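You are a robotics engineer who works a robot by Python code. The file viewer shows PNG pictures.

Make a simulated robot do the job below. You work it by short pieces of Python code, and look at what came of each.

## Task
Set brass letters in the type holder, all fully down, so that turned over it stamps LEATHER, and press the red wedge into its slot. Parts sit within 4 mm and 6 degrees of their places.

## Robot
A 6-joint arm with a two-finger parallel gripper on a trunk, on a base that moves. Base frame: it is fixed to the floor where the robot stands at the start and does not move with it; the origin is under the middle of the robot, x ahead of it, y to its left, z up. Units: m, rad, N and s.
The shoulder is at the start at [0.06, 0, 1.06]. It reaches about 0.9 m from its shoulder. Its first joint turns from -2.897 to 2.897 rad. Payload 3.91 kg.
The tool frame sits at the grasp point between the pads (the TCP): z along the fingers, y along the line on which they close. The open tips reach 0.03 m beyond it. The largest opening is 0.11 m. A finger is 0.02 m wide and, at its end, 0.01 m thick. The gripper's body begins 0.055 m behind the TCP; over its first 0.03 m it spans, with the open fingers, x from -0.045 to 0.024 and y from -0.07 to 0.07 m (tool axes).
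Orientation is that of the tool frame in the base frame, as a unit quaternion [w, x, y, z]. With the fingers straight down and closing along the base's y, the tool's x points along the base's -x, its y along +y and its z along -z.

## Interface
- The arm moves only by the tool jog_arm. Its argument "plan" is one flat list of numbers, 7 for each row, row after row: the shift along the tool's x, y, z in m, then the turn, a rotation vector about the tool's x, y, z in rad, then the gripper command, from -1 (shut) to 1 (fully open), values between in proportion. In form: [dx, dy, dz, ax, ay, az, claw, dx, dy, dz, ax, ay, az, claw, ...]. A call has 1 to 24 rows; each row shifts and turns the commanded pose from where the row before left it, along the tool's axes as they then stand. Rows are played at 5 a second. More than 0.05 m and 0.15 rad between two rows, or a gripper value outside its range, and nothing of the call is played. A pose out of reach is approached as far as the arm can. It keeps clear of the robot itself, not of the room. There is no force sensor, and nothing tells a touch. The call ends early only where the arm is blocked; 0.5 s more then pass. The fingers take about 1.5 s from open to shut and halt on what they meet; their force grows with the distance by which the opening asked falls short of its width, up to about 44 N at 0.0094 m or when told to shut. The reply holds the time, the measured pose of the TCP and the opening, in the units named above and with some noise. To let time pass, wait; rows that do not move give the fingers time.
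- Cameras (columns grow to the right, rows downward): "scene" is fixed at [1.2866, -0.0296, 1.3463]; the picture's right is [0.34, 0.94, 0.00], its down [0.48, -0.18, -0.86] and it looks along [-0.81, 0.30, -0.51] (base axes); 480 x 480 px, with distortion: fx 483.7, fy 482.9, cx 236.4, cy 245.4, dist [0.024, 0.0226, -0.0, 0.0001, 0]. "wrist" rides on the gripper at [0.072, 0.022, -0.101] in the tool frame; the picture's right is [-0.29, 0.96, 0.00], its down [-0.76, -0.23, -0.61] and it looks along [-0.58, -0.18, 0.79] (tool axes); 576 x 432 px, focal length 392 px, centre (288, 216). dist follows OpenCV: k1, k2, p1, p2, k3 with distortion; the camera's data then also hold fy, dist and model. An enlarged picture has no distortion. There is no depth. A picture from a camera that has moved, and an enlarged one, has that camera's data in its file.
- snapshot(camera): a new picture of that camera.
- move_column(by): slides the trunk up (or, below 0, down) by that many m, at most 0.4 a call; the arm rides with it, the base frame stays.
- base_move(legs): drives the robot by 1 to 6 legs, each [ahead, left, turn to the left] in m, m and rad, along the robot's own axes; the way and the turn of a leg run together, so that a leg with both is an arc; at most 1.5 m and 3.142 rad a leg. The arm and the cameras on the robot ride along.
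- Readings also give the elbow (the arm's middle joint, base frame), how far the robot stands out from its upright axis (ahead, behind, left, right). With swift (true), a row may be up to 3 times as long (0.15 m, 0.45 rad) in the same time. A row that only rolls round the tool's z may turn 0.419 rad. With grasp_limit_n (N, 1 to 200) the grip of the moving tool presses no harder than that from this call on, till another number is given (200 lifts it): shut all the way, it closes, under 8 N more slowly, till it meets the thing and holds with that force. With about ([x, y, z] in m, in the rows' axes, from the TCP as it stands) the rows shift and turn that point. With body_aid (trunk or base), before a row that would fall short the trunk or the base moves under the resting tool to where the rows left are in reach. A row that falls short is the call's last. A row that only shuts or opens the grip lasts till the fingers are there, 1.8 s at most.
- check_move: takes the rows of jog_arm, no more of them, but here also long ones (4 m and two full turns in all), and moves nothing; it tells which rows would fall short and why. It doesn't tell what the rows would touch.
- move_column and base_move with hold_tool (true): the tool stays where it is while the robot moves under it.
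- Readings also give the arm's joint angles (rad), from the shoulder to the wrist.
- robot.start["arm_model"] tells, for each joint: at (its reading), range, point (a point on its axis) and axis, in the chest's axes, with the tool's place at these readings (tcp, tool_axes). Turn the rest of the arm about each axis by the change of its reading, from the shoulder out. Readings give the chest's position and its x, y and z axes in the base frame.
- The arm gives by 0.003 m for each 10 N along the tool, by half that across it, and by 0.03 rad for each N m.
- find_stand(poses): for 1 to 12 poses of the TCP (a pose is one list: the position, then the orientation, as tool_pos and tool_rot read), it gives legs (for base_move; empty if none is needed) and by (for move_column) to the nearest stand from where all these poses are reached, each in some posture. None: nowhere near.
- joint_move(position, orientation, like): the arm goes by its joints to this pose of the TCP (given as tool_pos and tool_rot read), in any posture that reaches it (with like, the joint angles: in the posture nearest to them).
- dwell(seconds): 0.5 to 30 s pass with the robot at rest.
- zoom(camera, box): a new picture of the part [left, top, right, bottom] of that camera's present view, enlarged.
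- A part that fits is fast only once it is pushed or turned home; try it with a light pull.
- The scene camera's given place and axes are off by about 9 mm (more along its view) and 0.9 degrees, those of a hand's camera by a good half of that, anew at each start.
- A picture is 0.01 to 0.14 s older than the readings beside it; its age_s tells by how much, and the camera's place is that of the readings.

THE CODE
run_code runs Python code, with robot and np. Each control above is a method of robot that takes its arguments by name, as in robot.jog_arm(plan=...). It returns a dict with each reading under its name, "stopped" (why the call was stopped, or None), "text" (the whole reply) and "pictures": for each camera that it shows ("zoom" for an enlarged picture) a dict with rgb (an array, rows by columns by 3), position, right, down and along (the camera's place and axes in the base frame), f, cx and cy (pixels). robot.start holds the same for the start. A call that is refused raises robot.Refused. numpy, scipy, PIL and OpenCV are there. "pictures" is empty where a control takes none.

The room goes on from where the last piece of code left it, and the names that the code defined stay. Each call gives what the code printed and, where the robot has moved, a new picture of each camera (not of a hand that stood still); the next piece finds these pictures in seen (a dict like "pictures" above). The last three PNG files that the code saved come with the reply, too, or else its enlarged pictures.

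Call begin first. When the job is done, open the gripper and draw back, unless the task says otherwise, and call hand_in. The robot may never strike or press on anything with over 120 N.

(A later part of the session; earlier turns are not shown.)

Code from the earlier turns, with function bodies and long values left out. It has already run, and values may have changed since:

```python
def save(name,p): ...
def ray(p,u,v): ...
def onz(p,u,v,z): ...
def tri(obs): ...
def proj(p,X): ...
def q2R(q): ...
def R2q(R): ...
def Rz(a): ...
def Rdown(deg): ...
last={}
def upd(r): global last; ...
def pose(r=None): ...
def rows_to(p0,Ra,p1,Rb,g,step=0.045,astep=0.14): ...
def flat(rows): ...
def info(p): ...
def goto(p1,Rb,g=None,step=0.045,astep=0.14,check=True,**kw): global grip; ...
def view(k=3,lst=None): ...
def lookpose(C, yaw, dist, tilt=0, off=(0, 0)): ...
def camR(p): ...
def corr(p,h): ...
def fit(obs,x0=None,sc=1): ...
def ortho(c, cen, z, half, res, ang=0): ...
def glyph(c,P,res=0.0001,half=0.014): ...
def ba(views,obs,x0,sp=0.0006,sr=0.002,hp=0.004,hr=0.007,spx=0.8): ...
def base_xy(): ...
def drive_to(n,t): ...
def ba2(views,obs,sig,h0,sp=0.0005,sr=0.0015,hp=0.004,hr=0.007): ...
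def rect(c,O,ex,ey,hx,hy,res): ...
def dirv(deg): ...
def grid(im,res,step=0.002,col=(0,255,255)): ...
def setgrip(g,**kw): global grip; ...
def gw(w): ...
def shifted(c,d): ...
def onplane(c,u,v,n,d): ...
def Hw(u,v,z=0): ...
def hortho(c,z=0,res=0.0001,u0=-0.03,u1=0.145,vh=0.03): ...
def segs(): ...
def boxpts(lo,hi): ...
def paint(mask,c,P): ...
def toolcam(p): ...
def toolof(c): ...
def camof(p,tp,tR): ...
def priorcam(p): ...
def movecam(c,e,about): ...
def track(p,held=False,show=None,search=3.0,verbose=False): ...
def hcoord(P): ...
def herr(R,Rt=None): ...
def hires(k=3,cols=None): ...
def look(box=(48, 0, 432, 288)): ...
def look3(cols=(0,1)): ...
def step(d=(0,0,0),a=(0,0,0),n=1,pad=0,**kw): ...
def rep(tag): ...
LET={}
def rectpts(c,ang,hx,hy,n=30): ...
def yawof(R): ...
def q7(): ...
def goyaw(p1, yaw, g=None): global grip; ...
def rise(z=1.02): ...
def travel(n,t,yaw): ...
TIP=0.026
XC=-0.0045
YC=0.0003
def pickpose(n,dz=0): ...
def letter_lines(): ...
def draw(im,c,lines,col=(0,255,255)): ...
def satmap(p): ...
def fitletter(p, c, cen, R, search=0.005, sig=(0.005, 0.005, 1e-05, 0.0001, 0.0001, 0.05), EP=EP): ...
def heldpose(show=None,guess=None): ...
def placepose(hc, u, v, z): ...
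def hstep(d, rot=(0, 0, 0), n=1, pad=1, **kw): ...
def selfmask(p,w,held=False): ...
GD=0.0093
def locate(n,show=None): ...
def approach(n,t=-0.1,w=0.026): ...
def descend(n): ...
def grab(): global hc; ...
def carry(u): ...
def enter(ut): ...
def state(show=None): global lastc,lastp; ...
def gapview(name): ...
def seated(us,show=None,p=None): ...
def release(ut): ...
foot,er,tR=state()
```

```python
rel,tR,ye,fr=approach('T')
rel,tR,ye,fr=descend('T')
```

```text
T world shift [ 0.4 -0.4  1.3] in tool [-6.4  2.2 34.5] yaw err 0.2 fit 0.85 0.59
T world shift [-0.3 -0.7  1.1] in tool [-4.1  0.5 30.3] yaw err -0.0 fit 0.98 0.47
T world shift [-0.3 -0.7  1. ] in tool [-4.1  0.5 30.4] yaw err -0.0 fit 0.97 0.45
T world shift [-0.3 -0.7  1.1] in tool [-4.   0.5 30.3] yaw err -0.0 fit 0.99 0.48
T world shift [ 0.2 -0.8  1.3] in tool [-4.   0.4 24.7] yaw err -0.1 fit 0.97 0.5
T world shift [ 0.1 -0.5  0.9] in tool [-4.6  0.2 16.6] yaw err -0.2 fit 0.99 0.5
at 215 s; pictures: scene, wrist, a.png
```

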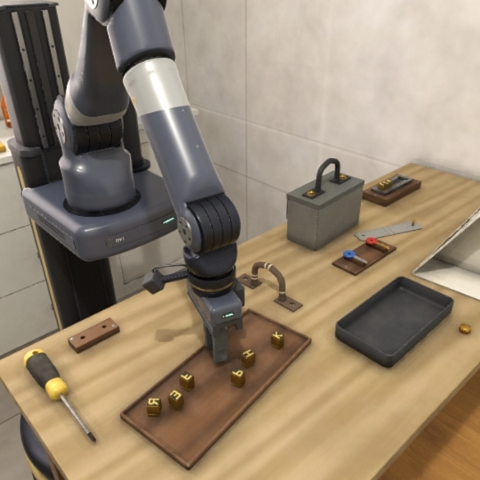

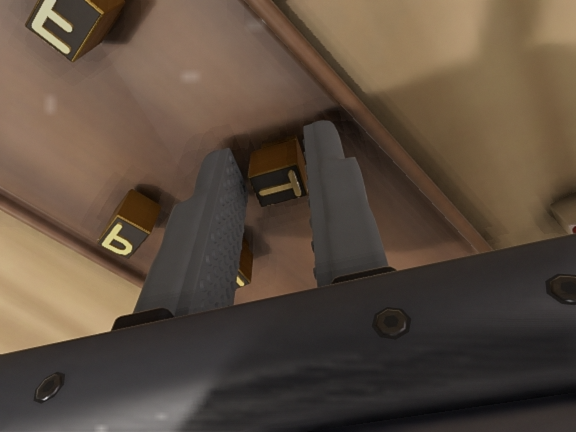

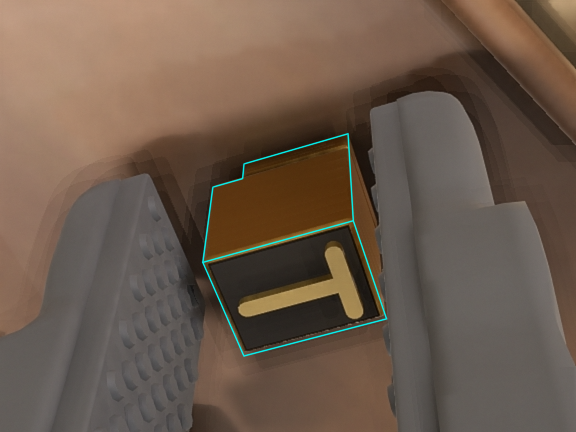

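```python
np.set_printoptions(suppress=True)
cum=np.zeros(3);offs_=[]
def hto(target,n=1,rec=True,show=None,rot=(0,0,0)):
    global cum
    d=np.array(target,float)-(cum+np.mean(offs_,0));hstep(d,rot,n=n);cum=cum+d
    foot,er,tR=state(show)
    if rec: offs_.append(foot-cum)
    return foot
def enter(ut,gap=4.0):
    global cum,offs_
    foot,er,tR=state();cum=np.zeros(3);offs_=[foot.copy()]
    u=ut+gap
    foot=hto([u,0.8,15],rot=-er);offs_=offs_[1:]
    assert foot[0]>ut+1.5
    foot=hto([u,0.8,9],n=2)
    foot=hto([u,0.8,3],n=2)
    assert -0.7<foot[1]<3 and foot[0]>ut+1.5
    foot=hto([u,0.8,-1.6],n=2)
    assert foot[2]<0.3
    v=-0.4;foot=hto([u,v,-2.0],rec=False)
    for i in range(3):
        if foot[1]<0.3: break
        v-=0.5;foot=hto([u,v,-2.0],rec=False)
    assert foot[1]<0.45
    foot=hto([u,v,-7.6],n=3,rec=False,show='a.png')
    return foot
grab()
foot,er,tR=carry(49.4+4)
foot=enter(49.4)
```

```text
held [-3.48  0.31 15.82] rot [-1. 13.  6.] fit 0.71 0.12 open 0.0172
foot [51.25  1.38 19.98] toolrot [2. 3. 4.] | slip [ 0.4  0.2 -0.8] pitch 9 0.82 | tcp vis [54.9  1.6 57.8] read [52.6  0.5 58.1]
foot [51.26  1.37 20.  ] toolrot [2. 3. 4.] | slip [ 0.4  0.2 -0.8] pitch 9 0.82 | tcp vis [54.9  1.6 57.8] read [52.6  0.5 58.1]
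foot [53.72  0.83 14.84] toolrot [-5. -2. -5.] | slip [ 0.5  0.2 -0.9] pitch 8 0.82 | tcp vis [57.1  1.3 52.7] read [56.2  1.1 52.7]
foot [53.5   1.88  8.77] toolrot [-3. -3. -5.] | slip [ 0.5  0.2 -0.9] pitch 9 0.82 | tcp vis [56.9  2.3 46.6] read [56.2  3.1 46.6]
foot [54.51  0.93  3.67] toolrot [-5. -3. -5.] | slip [ 0.5  0.2 -0.9] pitch 7 0.82 | tcp vis [57.9  1.4 41.5] read [57.9  1.  42.3]
foot [54.05  0.83 -0.97] toolrot [-3. -3. -5.] | slip [ 0.5  0.2 -1. ] pitch 7 0.82 | tcp vis [57.4  1.3 36.9] read [56.6  1.2 37.8]
foot [54.07 -0.42 -1.94] toolrot [-3. -3. -5.] | slip [ 0.5  0.2 -0.9] pitch 7 0.82 | tcp vis [57.4 -0.  35.9] read [56.4  0.6 35.8]
foot [54.29 -0.54 -7.44] toolrot [-5. -3. -6.] | slip [ 0.5  0.2 -1. ] pitch 7 0.81 | tcp vis [57.7 -0.1 30.4] read [57.8 -0.3 30. ]
at 237 s; pictures: scene, wrist, b.png, a.png
```

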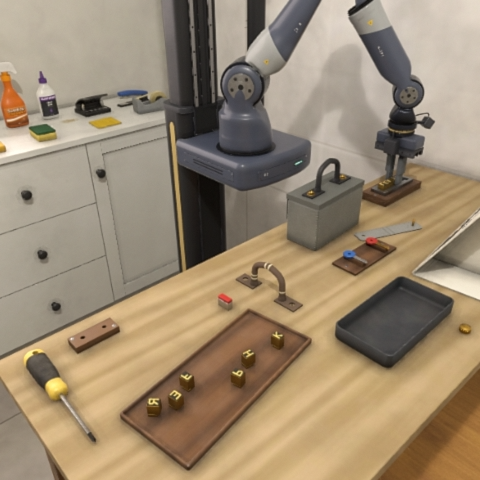

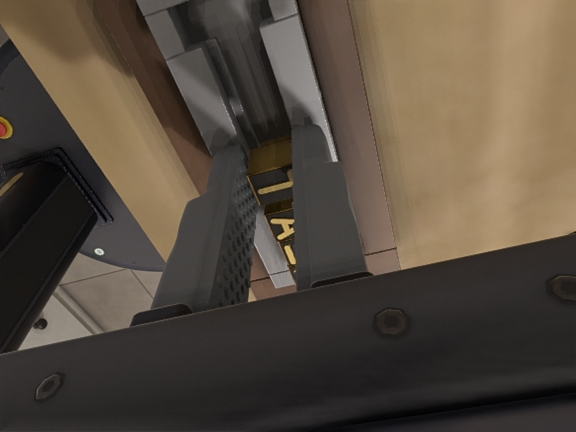

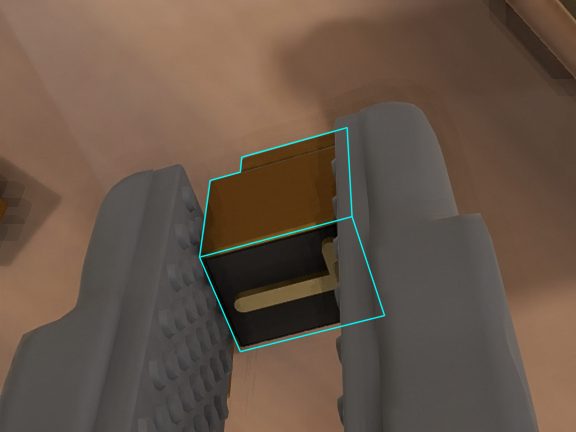

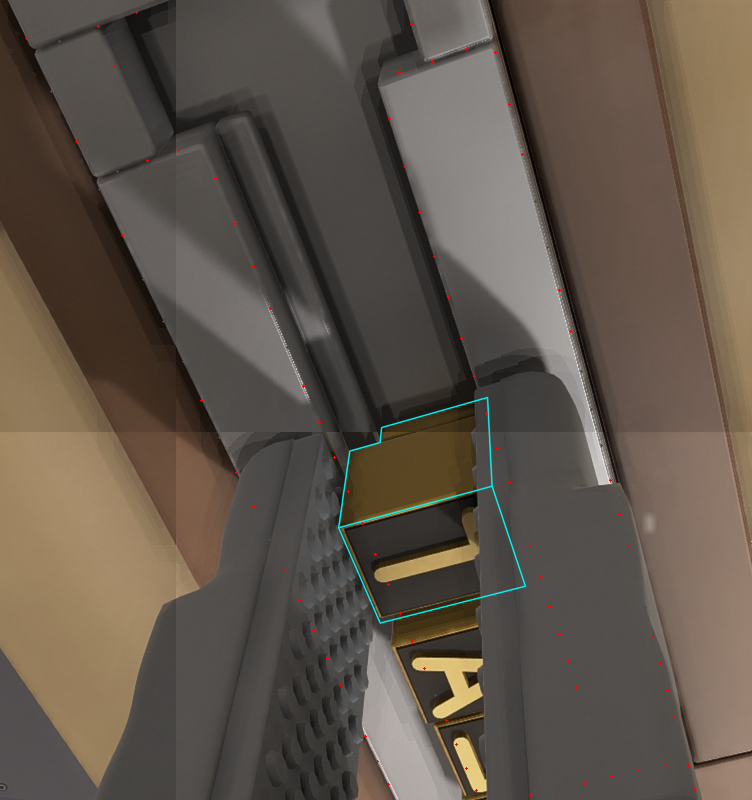

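```python
foot=hto([49.2,-0.3,-8.0],n=4,rec=False);gapview('b.png')
```

```text
foot [50.04  0.05 -7.78] toolrot [-6. -3. -5.] | slip [ 0.4  0.2 -0.9] pitch 8 0.81 | tcp vis [53.4  0.6 30.1] read [54.1  0.2 30. ]
at 238 s; pictures: scene, wrist, b.png
```

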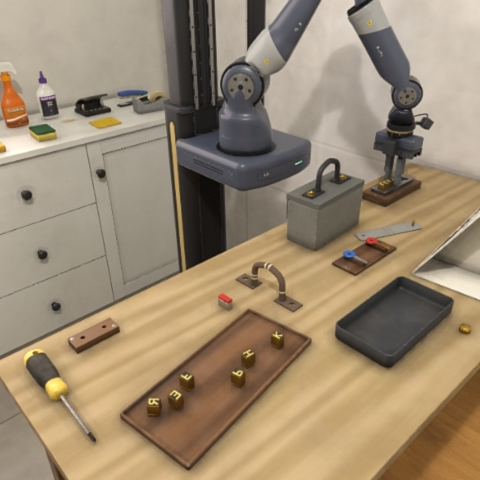

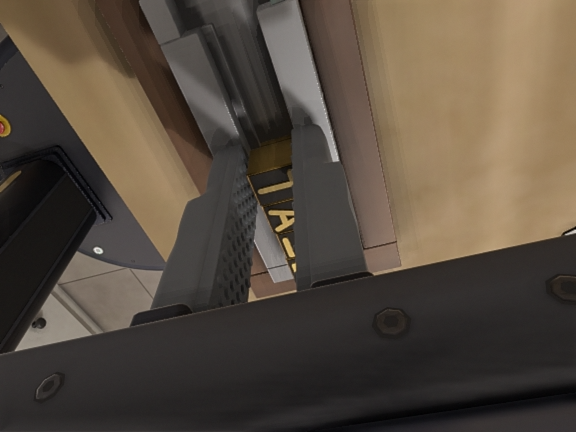

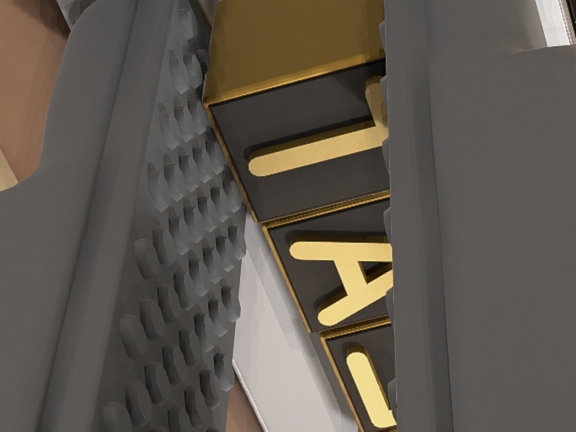

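```python
foot=hto([48.7,-0.3,-8.3],rec=False)
release(49.5)
```

```text
foot [49.51  0.04 -8.15] toolrot [-5. -3. -5.] | slip [ 0.5  0.2 -0.9] pitch 7 0.81 | tcp vis [52.9  0.5 29.7] read [53.2  0.2 29.6]
foot [49.51  0.04 -8.15] toolrot [-5. -3. -5.] | slip [ 0.4  0.2 -0.9] pitch 8 0.81 | tcp vis [52.9  0.5 29.7] read [53.2  0.2 29.6]
foot [ 49.12   0.25 -10.84] toolrot [-3. -3. -5.] | slip [ 0.5  0.2 -0.9] pitch 8 0.81 | tcp vis [52.5  0.7 27. ] read [52.8 -0.6 28.4]
track n 56 8 med 0.064 corr [ 0.14  0.01 -0.82  0.07 -0.01  0.33]
top [48.53  0.05 11.75] rot [-16. -12.  -7.] 0.98 0.23
tcp [ 58.9  11.2 103.2]
at 243 s; pictures: scene, wrist, b.png, a.png
```

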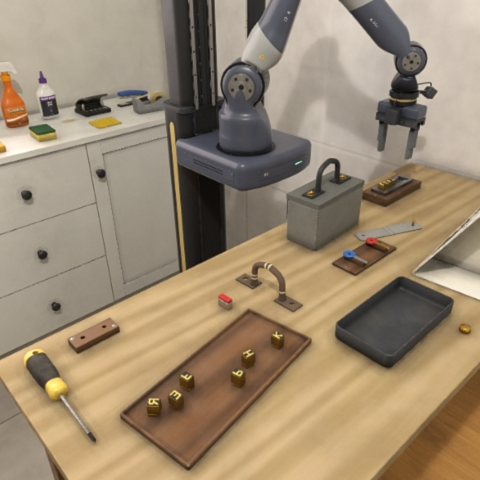

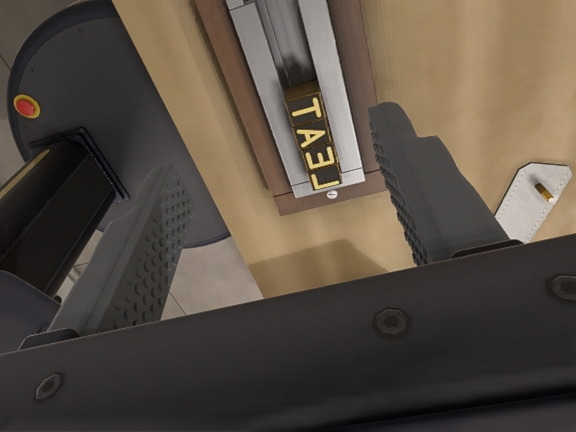

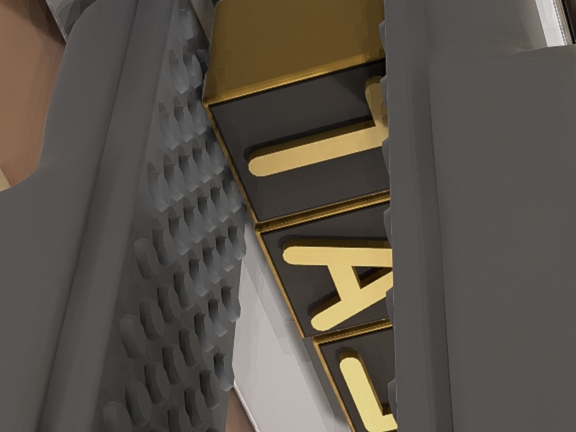

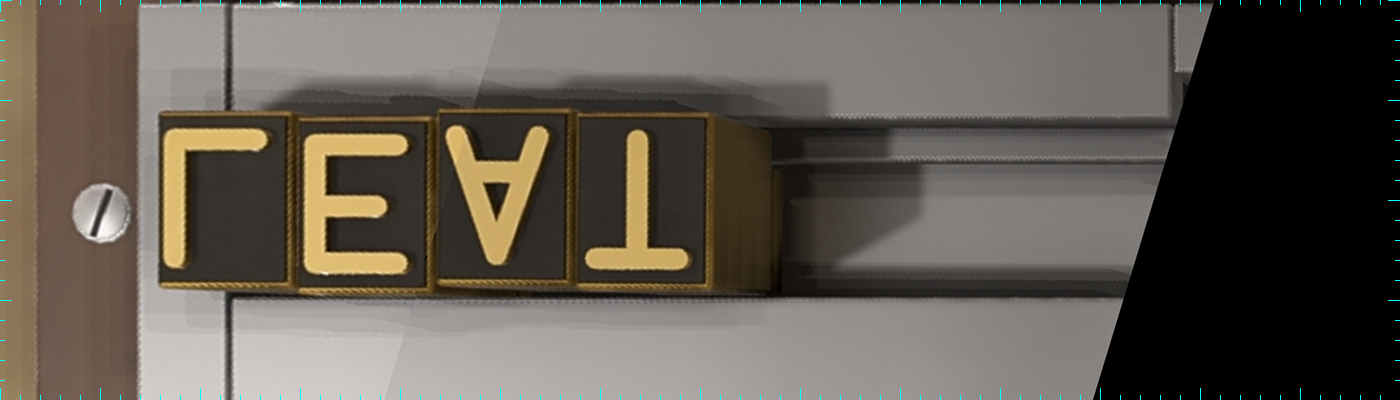

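```python
rel,tR,ye,fr=approach('H',t=0.1)
print(last['joint angles'])
rel,tR,ye,fr=descend('H')
```

```text
H world shift [ 0.1 -0.4  1.4] in tool [-4.   0.2 32.7] yaw err -0.6 fit 0.99 0.28
H world shift [ 0.1 -0.4  1.4] in tool [-4.   0.2 32.6] yaw err -0.6 fit 1.0 0.29
[0.438, 1.063, 0.0, 1.114, 0.002, 0.965, 2.829]
H world shift [ 0.1 -0.4  1.4] in tool [-4.   0.2 32.6] yaw err -0.6 fit 0.99 0.29
H world shift [ 0.3 -1.   1.1] in tool [-4.2  0.  24. ] yaw err -0.4 fit 0.97 0.31
H world shift [ 0.1 -1.2  1. ] in tool [-4.7 -0.2 15.7] yaw err -0.5 fit 0.98 0.31
at 256 s; pictures: scene, wrist, a.png
```

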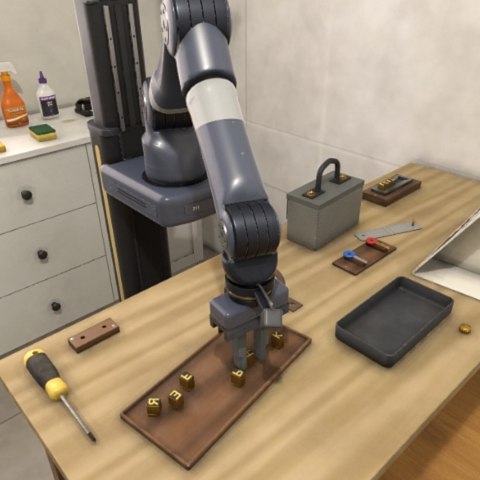

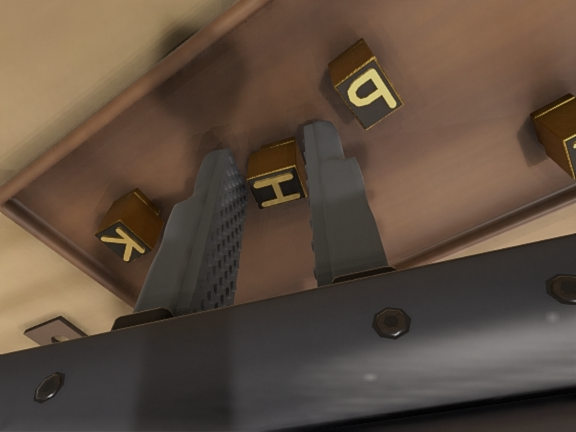

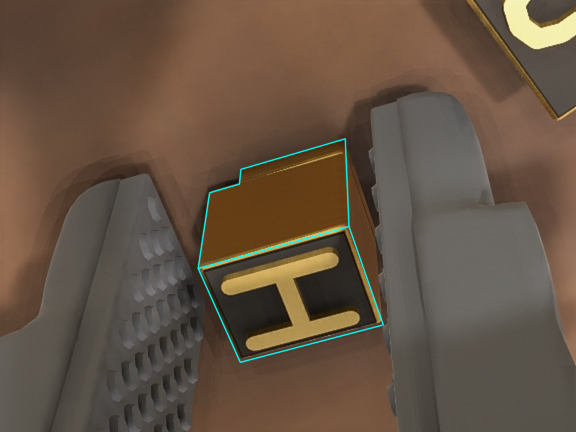

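```python
grab()
foot,er,tR=carry(63.4+4)
foot=enter(63.4)
foot=hto([63.0,-0.3,-8.0],n=4,rec=False);gapview('c.png')
```

```text
held [-4.25  0.3  15.02] rot [-3.  8.  1.] fit 0.73 0.13 open 0.017
foot [68.37  1.65 18.78] toolrot [ 1. -0.  1.] | slip [ 0.5  0.2 -1. ] pitch 5 0.81 | tcp vis [72.6  1.9 55.8] read [73.1  1.9 55.6]
foot [68.32  1.76 18.46] toolrot [ 1. -0.  1.] | slip [ 0.5  0.2 -1. ] pitch 6 0.81 | tcp vis [72.6  2.  55.5] read [73.1  1.9 55.6]
foot [67.14  0.87 15.43] toolrot [ 2. -1.  1.] | slip [ 0.5  0.2 -1. ] pitch 6 0.81 | tcp vis [71.4  1.1 52.4] read [70.5  1.3 52.7]
foot [67.57  1.02  8.87] toolrot [2. 1. 1.] | slip [ 0.5  0.2 -1. ] pitch 7 0.81 | tcp vis [71.8  1.3 45.9] read [72.3  0.3 45.8]
foot [67.33  0.69  3.81] toolrot [2. 1. 2.] | slip [ 0.5  0.2 -1.1] pitch 5 0.81 | tcp vis [71.6  0.9 40.8] read [71.4  0.8 40.9]
foot [67.86  0.79 -1.74] toolrot [2. 1. 1.] | slip [ 0.4  0.2 -0.8] pitch 6 0.81 | tcp vis [72.1  1.  35.3] read [72.   1.3 34.5]
foot [67.52 -0.91 -1.48] toolrot [4. 1. 1.] | slip [ 0.4  0.2 -0.9] pitch 6 0.81 | tcp vis [71.8 -0.7 35.5] read [72.6 -0.2 36.3]
foot [67.38 -0.79 -6.56] toolrot [2. 1. 1.] | slip [ 0.4  0.2 -0.9] pitch 8 0.81 | tcp vis [71.6 -0.6 30.5] read [70.5 -0.8 31.2]
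foot [63.28 -0.87 -8.  ] toolrot [ 1. -1.  1.] | slip [ 0.4  0.2 -0.9] pitch 7 0.81 | tcp vis [67.5 -0.6 29. ] read [67.2 -1.5 29.6]
at 276 s; pictures: scene, wrist, b.png, a.png, c.png
```

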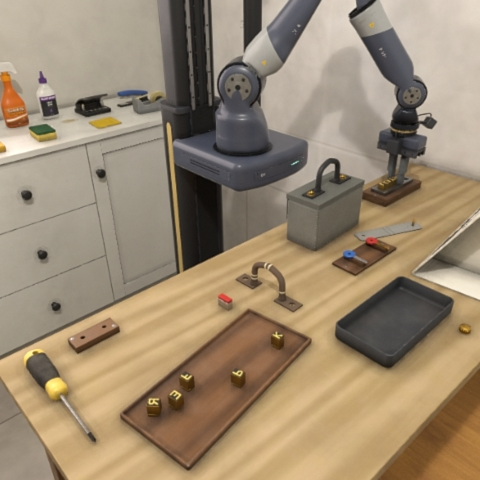

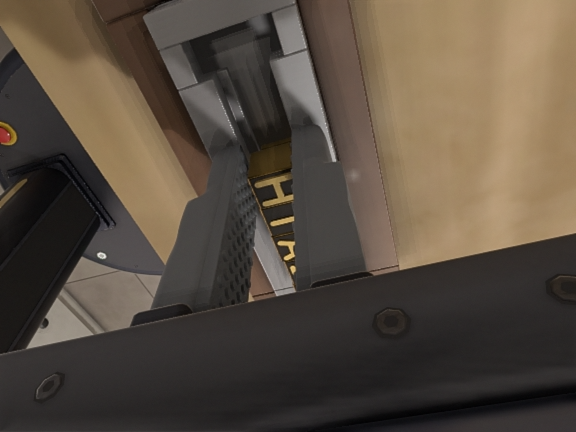

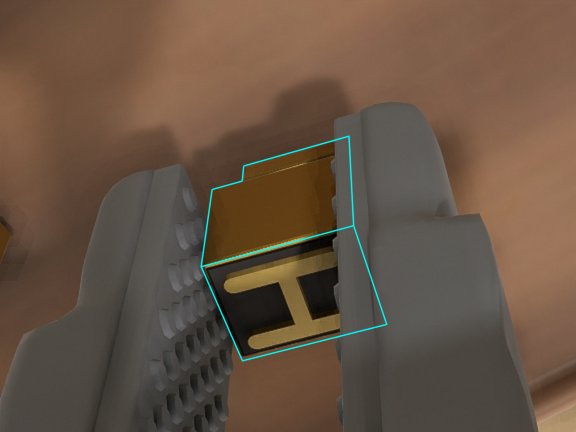

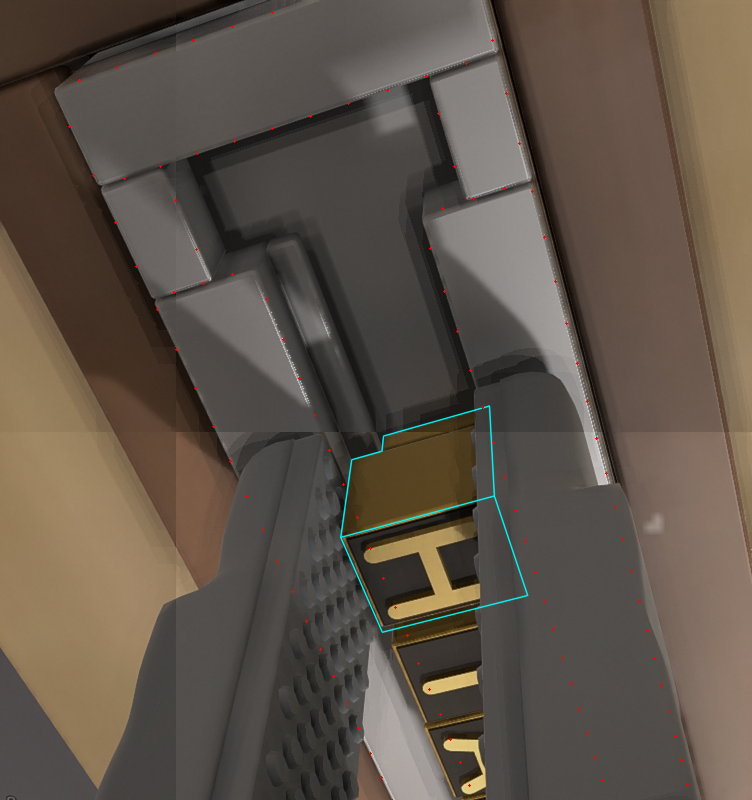

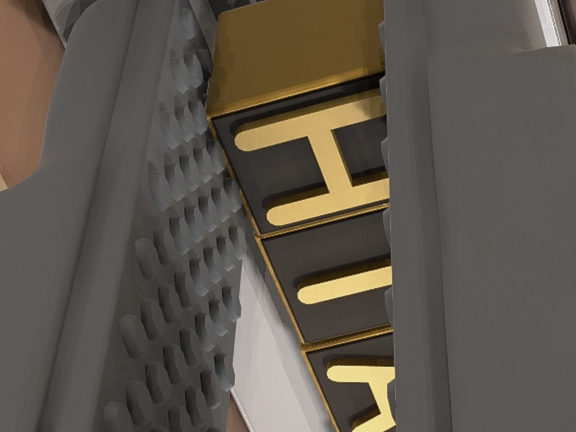

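```python
release(63.4)
```

```text
foot [63.28 -0.87 -8.  ] toolrot [ 1. -1.  1.] | slip [ 0.4  0.2 -0.9] pitch 8 0.81 | tcp vis [67.5 -0.6 29. ] read [67.2 -1.5 29.6]
foot [63.3  -0.35 -8.65] toolrot [-1. -0.  2.] | slip [ 0.4  0.2 -0.9] pitch 6 0.81 | tcp vis [67.5  0.  28.4] read [67.1 -0.2 28.7]
track n 59 14 med 0.088 corr [-0.54 -0.1  -0.83 -0.02 -0.06  1.39]
top [62.98  0.18 12.37] rot [-14. -16.  -1.] 0.96 0.24
tcp [ 73.1  10.8 105.7]
at 280 s; pictures: scene, wrist, b.png, a.png
```

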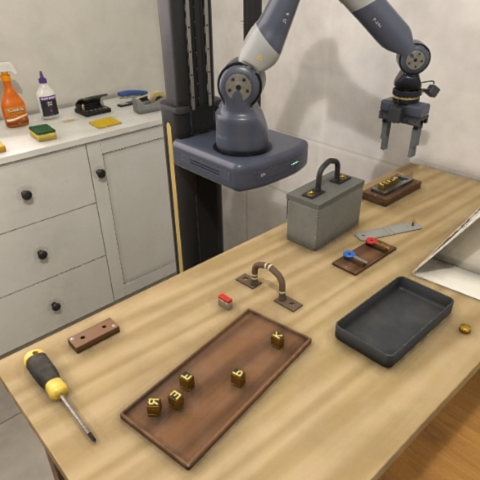

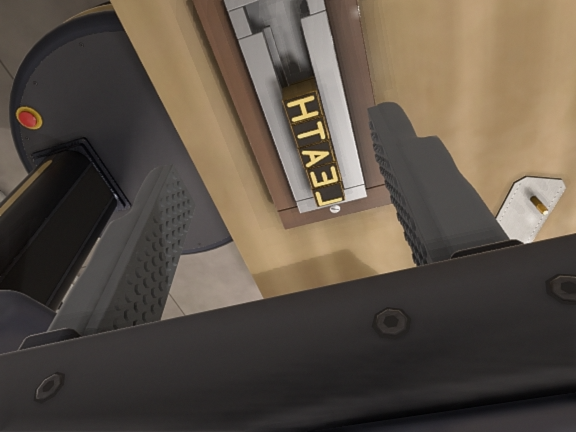

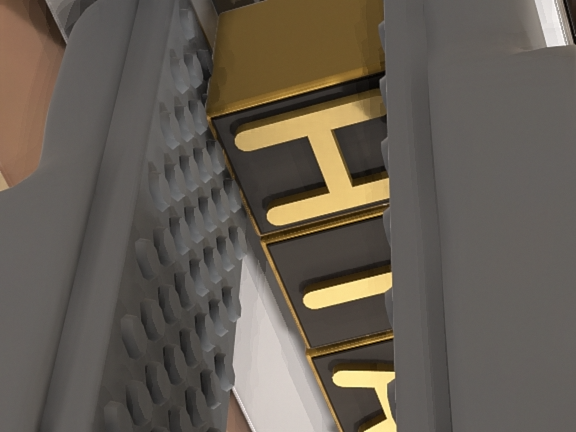

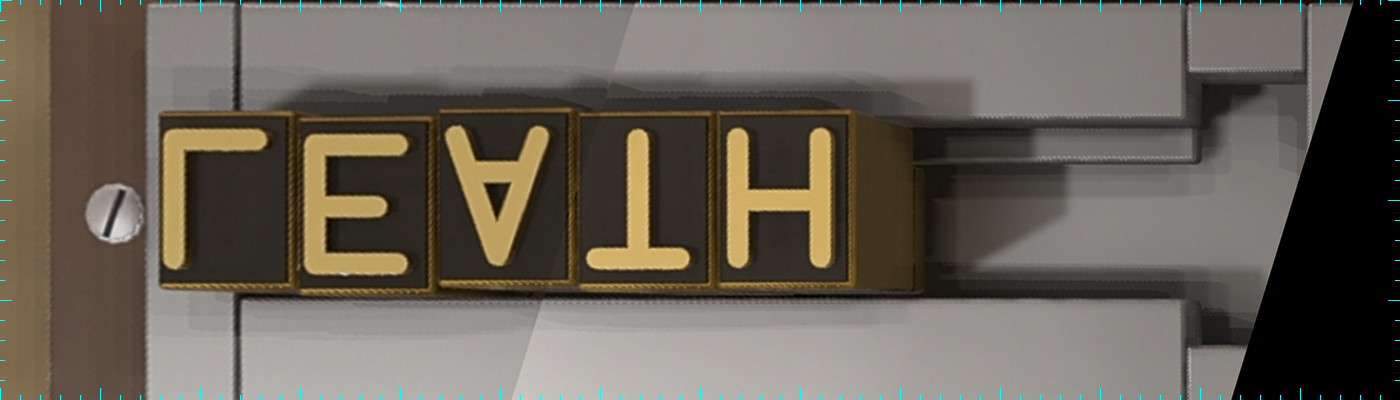

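```python
cen,up=LET['E1'];R=Rdown(up-90)
for m_ in ['R','F']:
    Q=(rectpts(LET[m_][0],LET[m_][1],.009,.007)-cen)@R*1000+[XC*1000,0,0]
    k=(np.abs(Q[:,1])>7)&(np.abs(Q[:,1])<25);i=np.abs(Q[k,0]-1).argmin();print(m_,Q[k][i].round(1))
rel,tR,ye,fr=approach('E1',w=0.024)
```

```text
R [12.1 12.7  0. ]
F [-33.6  21.8   0. ]
E1 world shift [-0.3  0.6  1.4] in tool [-4.4 -0.7 32.5] yaw err -0.5 fit 0.97 0.51
E1 world shift [-0.3  0.4  0.8] in tool [-4.5  0.7 31.4] yaw err -0.4 fit 0.94 0.52
E1 world shift [-0.3  0.4  0.8] in tool [-4.6  0.7 31.5] yaw err -0.5 fit 0.94 0.5
at 296 s; pictures: scene, wrist, a.png
```

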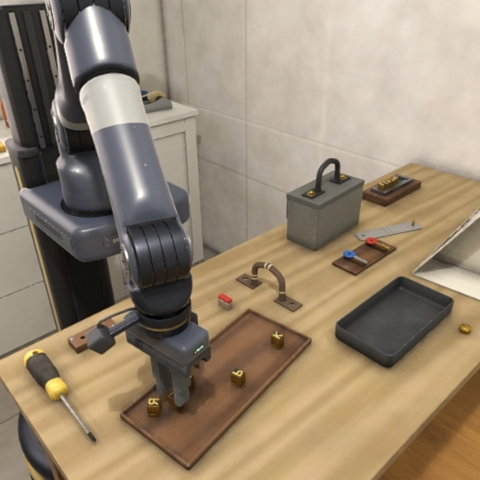

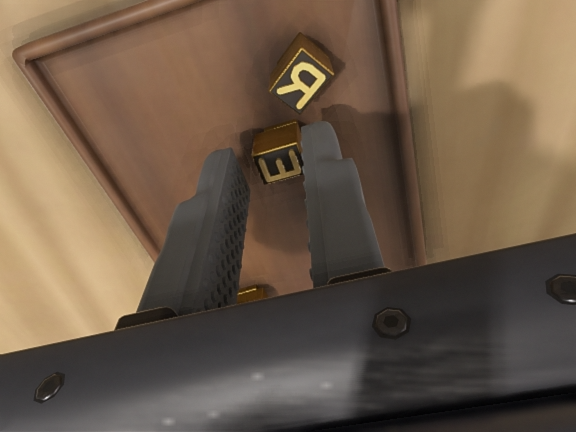

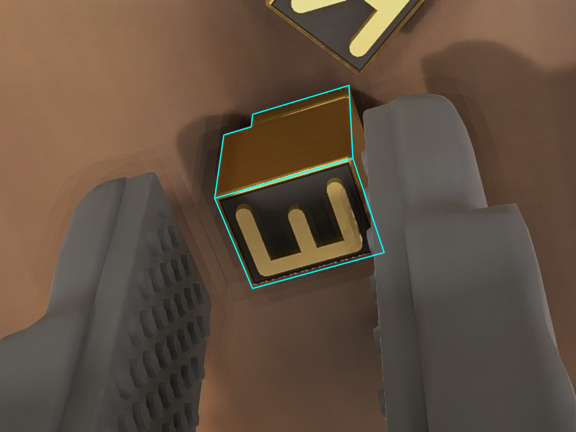

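```python
XC=-0.0035
step((rel[0]-XC,rel[1]-YC,0.002),pad=1)
rel,tR,ye,fr=locate('E1')
step((0,0,rel[2]-0.024),n=2,pad=1);rel,tR,ye,fr=locate('E1','b.png')
```

```text
E1 world shift [-0.2  0.7  1. ] in tool [-3.1  0.3 29.7] yaw err -0.4 fit 0.97 0.45
E1 world shift [ 0.7 -0.2  1.1] in tool [-2.7  0.7 23.4] yaw err -0.5 fit 0.98 0.73
at 297 s; pictures: scene, wrist, b.png
```

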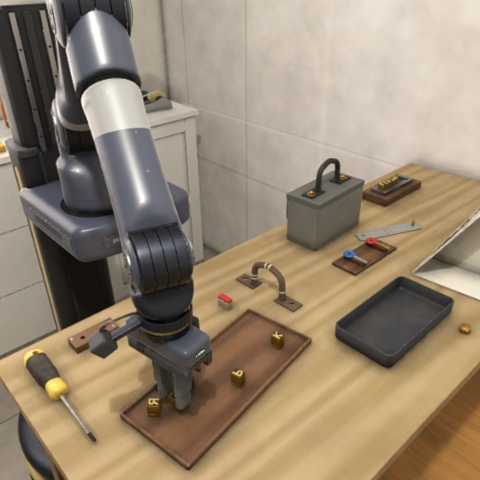

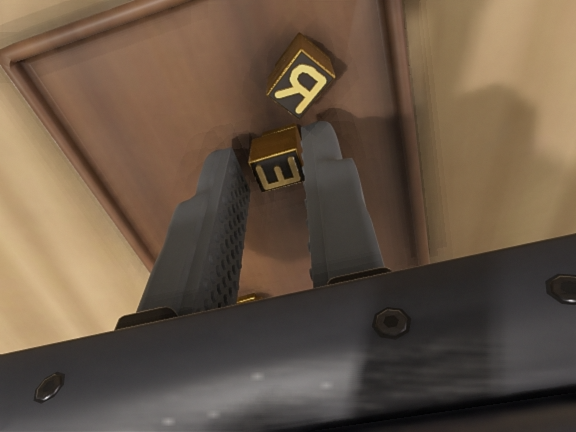

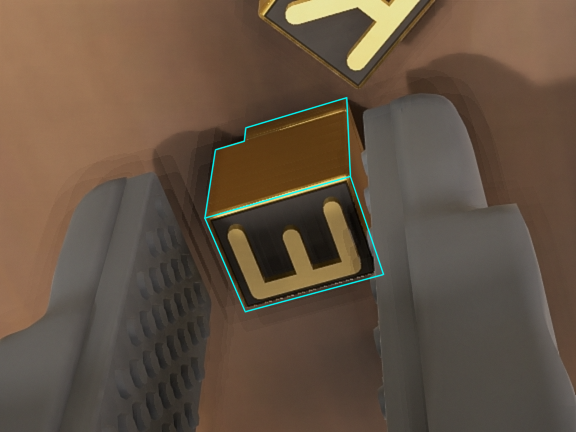

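```python
XC=-0.004
step((rel[0]-XC,0.0002,rel[2]-(TIP-GD)),n=2,pad=1);rel,tR,ye,fr=locate('E1','a.png')
```

```text
E1 world shift [-0.1  0.1  1.7] in tool [-3.  -0.2 15.6] yaw err -0.7 fit 1.0 0.59
at 298 s; pictures: scene, wrist, a.png
```

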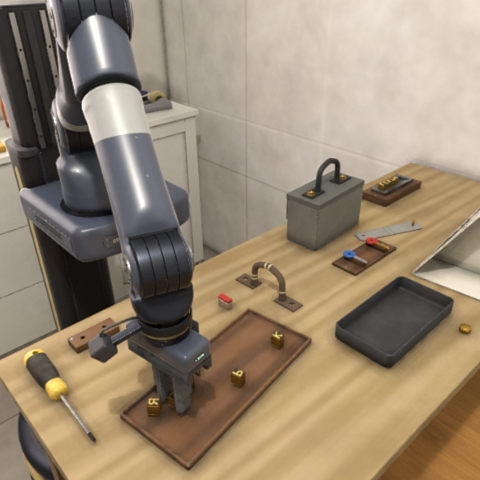

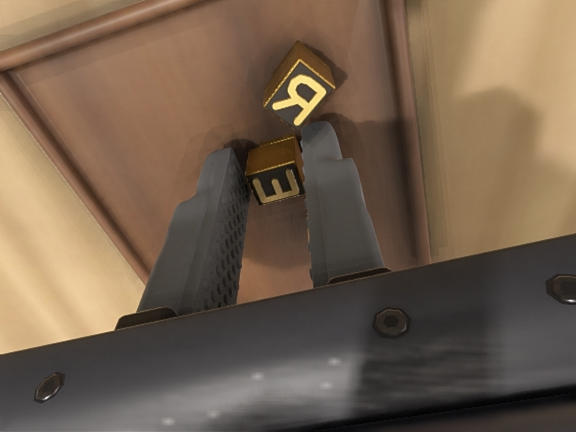

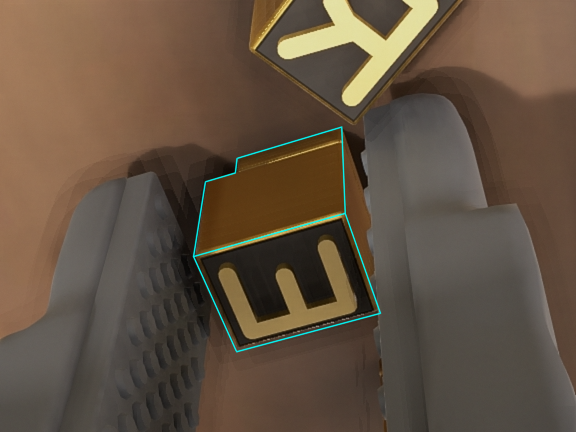

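```python
step((0.0008,-0.0003,-0.0008),pad=2);rel,tR,ye,fr=locate('E1','a.png')
```

```text
E1 world shift [-0.2  1.8  2. ] in tool [-4.7 -0.1 18.2] yaw err -0.6 fit 0.99 0.46
at 299 s; pictures: scene, wrist, a.png
```

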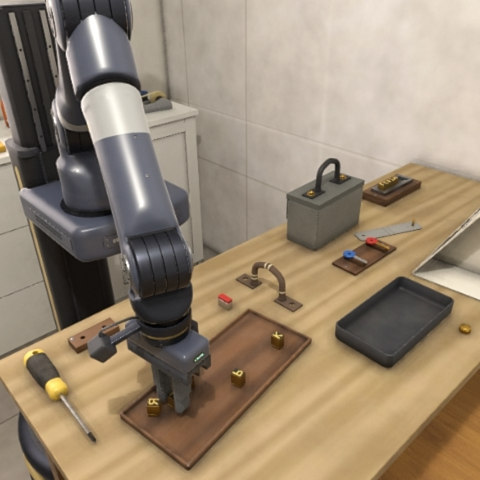

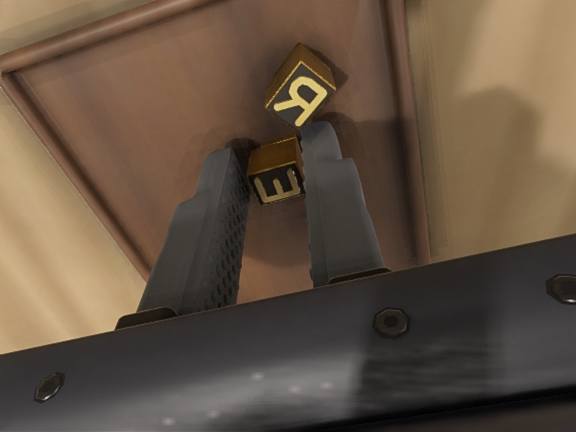

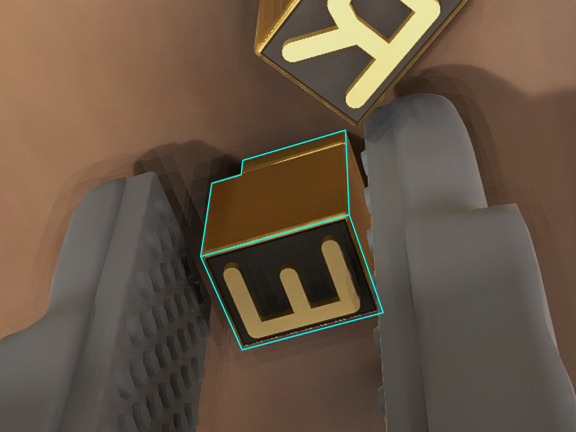

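```python
grab()
foot,er,tR=carry(77.4+4)
foot=enter(77.4)
foot=hto([77.1,-0.3,-8.0],n=4,rec=False);gapview('c.png')
```

```text
held [-4.05  0.17 16.87] rot [-10.  11.   2.] fit 0.79 0.18 open 0.0173
foot [82.27  1.36 20.14] toolrot [-0. -1. -3.] | slip [ 0.2  0.2 -0.4] pitch 7 0.81 | tcp vis [86.3  1.5 59. ] read [84.8  1.9 59.5]
foot [82.27  1.36 20.14] toolrot [-0. -1. -3.] | slip [ 0.3  0.2 -0.5] pitch 6 0.81 | tcp vis [86.3  1.5 59. ] read [84.8  1.9 59.5]
foot [81.71  0.52 14.2 ] toolrot [0. 0. 6.] | slip [ 0.3  0.2 -0.5] pitch 6 0.81 | tcp vis [85.8  0.7 53.1] read [84.9 -0.1 53. ]
foot [81.3   0.45  8.07] toolrot [1. 1. 5.] | slip [ 0.3  0.2 -0.5] pitch 6 0.82 | tcp vis [85.4  0.6 46.9] read [83.5  1.2 47.1]
foot [81.23  1.    2.96] toolrot [1. 2. 5.] | slip [ 0.3  0.2 -0.5] pitch 6 0.82 | tcp vis [85.3  1.1 41.8] read [84.3  1.3 42.3]
foot [80.43  1.45 -1.42] toolrot [-0.  2.  6.] | slip [ 0.3  0.2 -0.6] pitch 6 0.82 | tcp vis [84.5  1.6 37.4] read [84.6  1.6 37.9]
foot [80.58  0.13 -2.22] toolrot [0. 1. 5.] | slip [ 0.3  0.2 -0.4] pitch 6 0.82 | tcp vis [84.7  0.3 36.6] read [84.3  0.4 36.3]
foot [80.55  0.17 -7.19] toolrot [0. 2. 6.] | slip [ 0.3  0.2 -0.5] pitch 6 0.81 | tcp vis [84.7  0.3 31.7] read [84.2  0.7 32.2]
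foot [77.11 -0.45 -8.15] toolrot [-0. -1.  5.] | slip [ 0.2  0.2 -0.3] pitch 7 0.81 | tcp vis [81.1 -0.2 30.7] read [81.  -0.9 30.8]
at 323 s; pictures: scene, wrist, b.png, a.png, c.png
```

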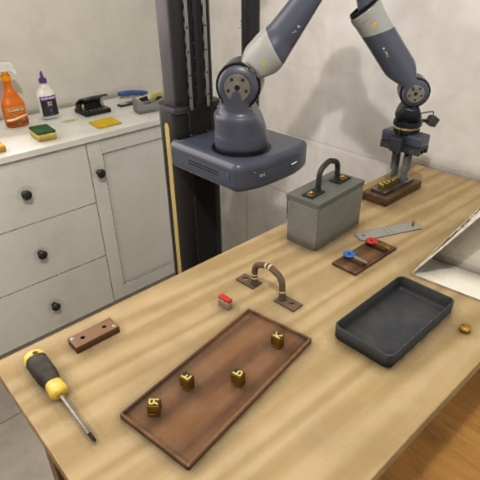

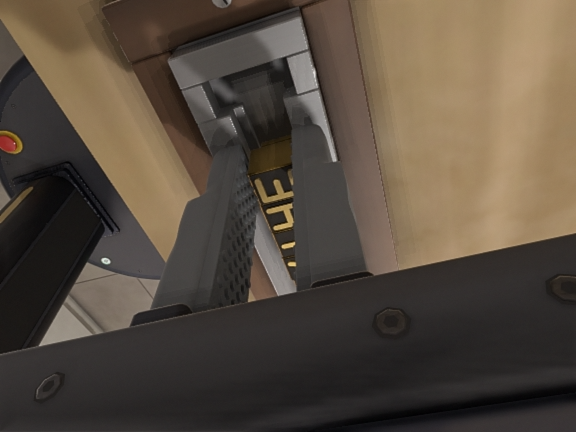

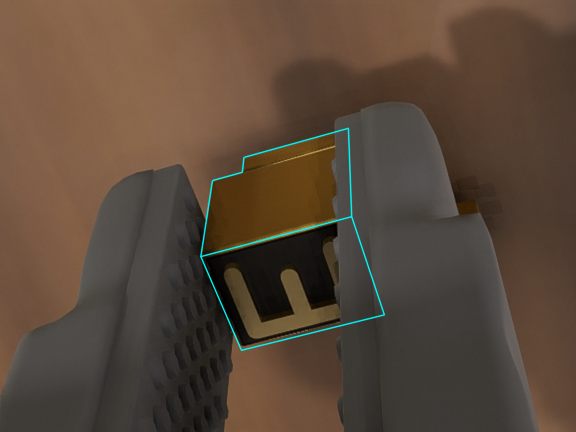

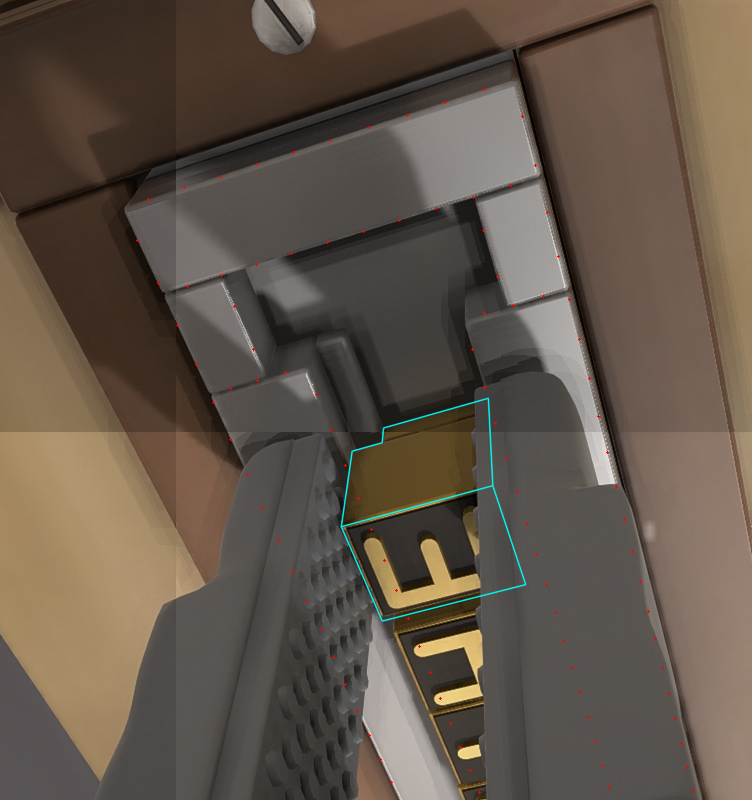

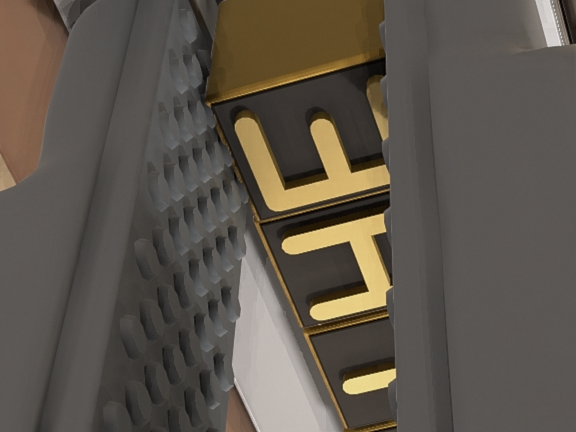

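```python
release(77.3)
```

```text
foot [77.11 -0.45 -8.15] toolrot [-0. -1.  5.] | slip [ 0.3  0.2 -0.4] pitch 6 0.81 | tcp vis [81.1 -0.2 30.7] read [81.  -0.9 30.8]
foot [ 76.84  -0.17 -10.23] toolrot [-2. -2.  5.] | slip [ 0.2  0.2 -0.4] pitch 7 0.81 | tcp vis [80.8  0.1 28.7] read [80.2 -1.2 29.1]
track n 58 25 med 0.106 corr [-1.3   0.17 -0.37 -0.67 -0.48  1.33]
top [76.99 -0.35 12.04] rot [-15. -14.  -0.] 0.96 0.26
tcp [ 85.   10.1 103.3]
at 326 s; pictures: scene, wrist, b.png, a.png
```

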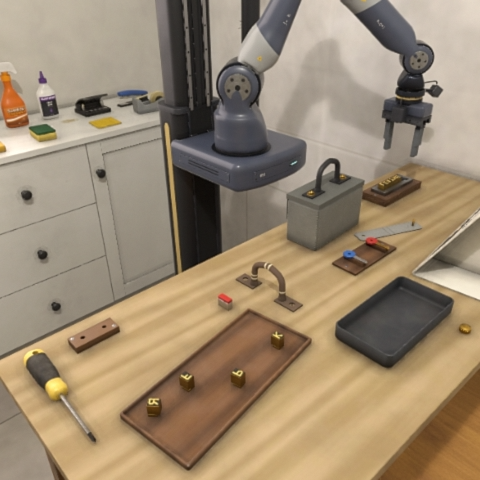

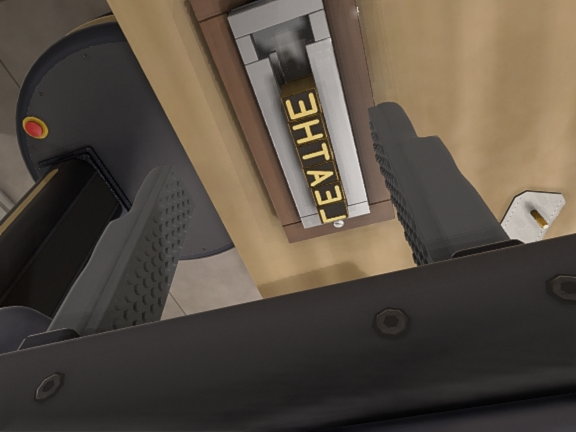

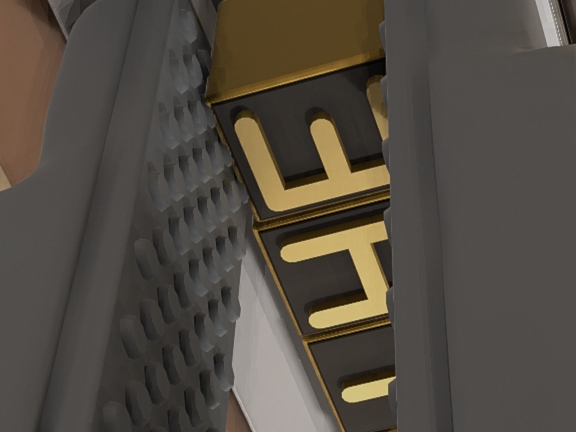

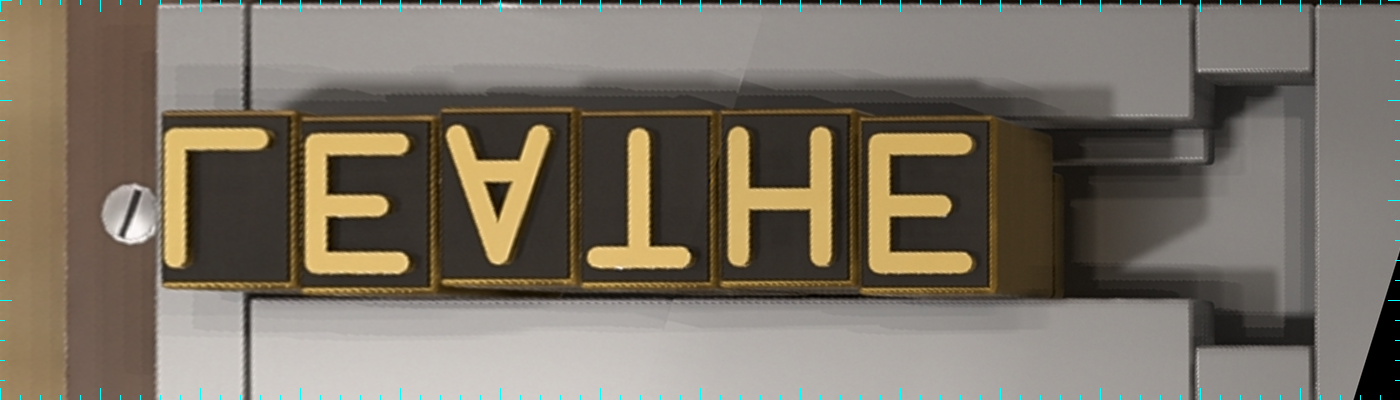

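```python
XC=-0.0045
rel,tR,ye,fr=approach('R')
rel,tR,ye,fr=descend('R')
```

```text
R world shift [0.8 0.3 0.7] in tool [-2.4 -1.1 34.1] yaw err 0.4 fit 1.0 0.5
R world shift [0.3 1.3 0.7] in tool [-5.4  0.4 31.7] yaw err 0.4 fit 0.99 0.47
R world shift [-0.2  0.6  1.3] in tool [-3.9 -0.1 31. ] yaw err 0.5 fit 1.0 0.27
R world shift [-0.2  0.7  1.3] in tool [-3.9 -0.1 31. ] yaw err 0.5 fit 1.0 0.32
R world shift [-0.2  0.7  1.3] in tool [-3.9 -0.1 31. ] yaw err 0.5 fit 1.0 0.45
R world shift [0.3 1.1 1.4] in tool [-4.1 -0.6 24.2] yaw err 0.4 fit 0.99 0.38
R world shift [0.1 0.  1.2] in tool [-4.4 -0.4 16.6] yaw err 0.5 fit 0.97 0.32
at 344 s; pictures: scene, wrist, a.png
```

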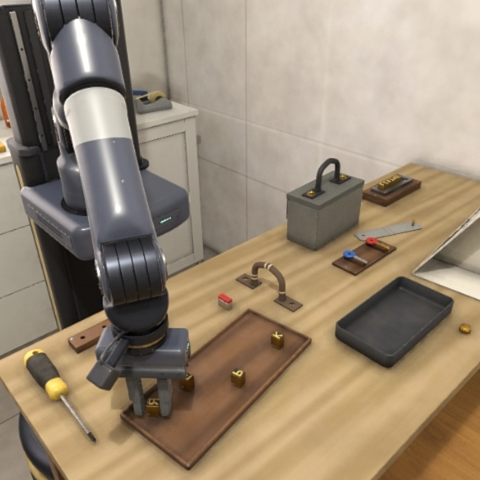

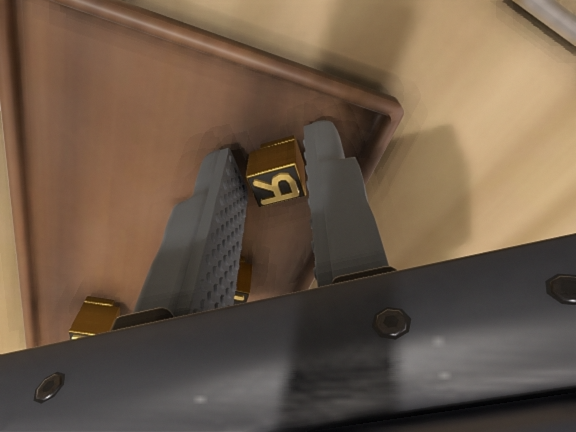

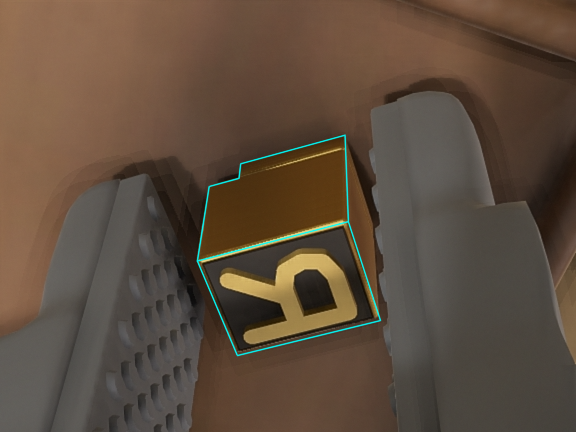

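```python
grab()
foot,er,tR=carry(91.3+4)
foot=enter(91.3)
foot=hto([91.6,-0.3,-8.0],n=4,rec=False);gapview('c.png')
```

```text
held [-3.55  0.38 16.06] rot [0. 9. 2.] fit 0.67 0.15 open 0.0171
foot [94.97  2.88 17.19] toolrot [-2. -6. -6.] | slip [ 0.5  0.2 -1. ] pitch 3 0.81 | tcp vis [98.3  3.3 55.3] read [98.4  2.  56.1]
foot [94.97  2.88 17.19] toolrot [-2. -6. -6.] | slip [ 0.5  0.2 -1. ] pitch 3 0.81 | tcp vis [98.3  3.3 55.3] read [98.4  2.  56.1]
foot [95.49 -0.44 16.75] toolrot [0. 7. 3.] | slip [ 0.5  0.2 -0.9] pitch 2 0.81 | tcp vis [99.3 -0.1 54.8] read [98.9  0.7 55.2]
foot [94.29  1.52  6.72] toolrot [0. 6. 3.] | slip [ 0.5  0.2 -1. ] pitch 1 0.81 | tcp vis [98.1  1.9 44.8] read [97.7  0.3 45.3]
foot [95.69  1.17  2.11] toolrot [-1.  7.  4.] | slip [ 0.6  0.2 -1.2] pitch 0 0.81 | tcp vis [99.5  1.6 40.1] read [99.5  0.4 40.4]
foot [95.73  0.85 -2.22] toolrot [-1.  6.  4.] | slip [ 0.6  0.2 -1. ] pitch 0 0.81 | tcp vis [99.5  1.3 35.8] read [99.6  1.9 36.9]
foot [95.52 -0.89 -0.46] toolrot [-0.  6.  3.] | slip [ 0.6  0.2 -1.2] pitch -1 0.81 | tcp vis [99.3 -0.5 37.6] read [98.3 -0.7 37.8]
foot [94.98 -0.02 -7.65] toolrot [-0.  7.  3.] | slip [ 0.5  0.1 -1. ] pitch -1 0.81 | tcp vis [98.8  0.4 30.4] read [97.6  0.6 30.5]
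foot [91.61 -0.52 -7.36] toolrot [0. 6. 3.] | slip [ 0.5  0.1 -1. ] pitch 1 0.81 | tcp vis [95.4 -0.1 30.7] read [95.1  0.3 31. ]
at 369 s; pictures: scene, wrist, b.png, a.png, c.png
```

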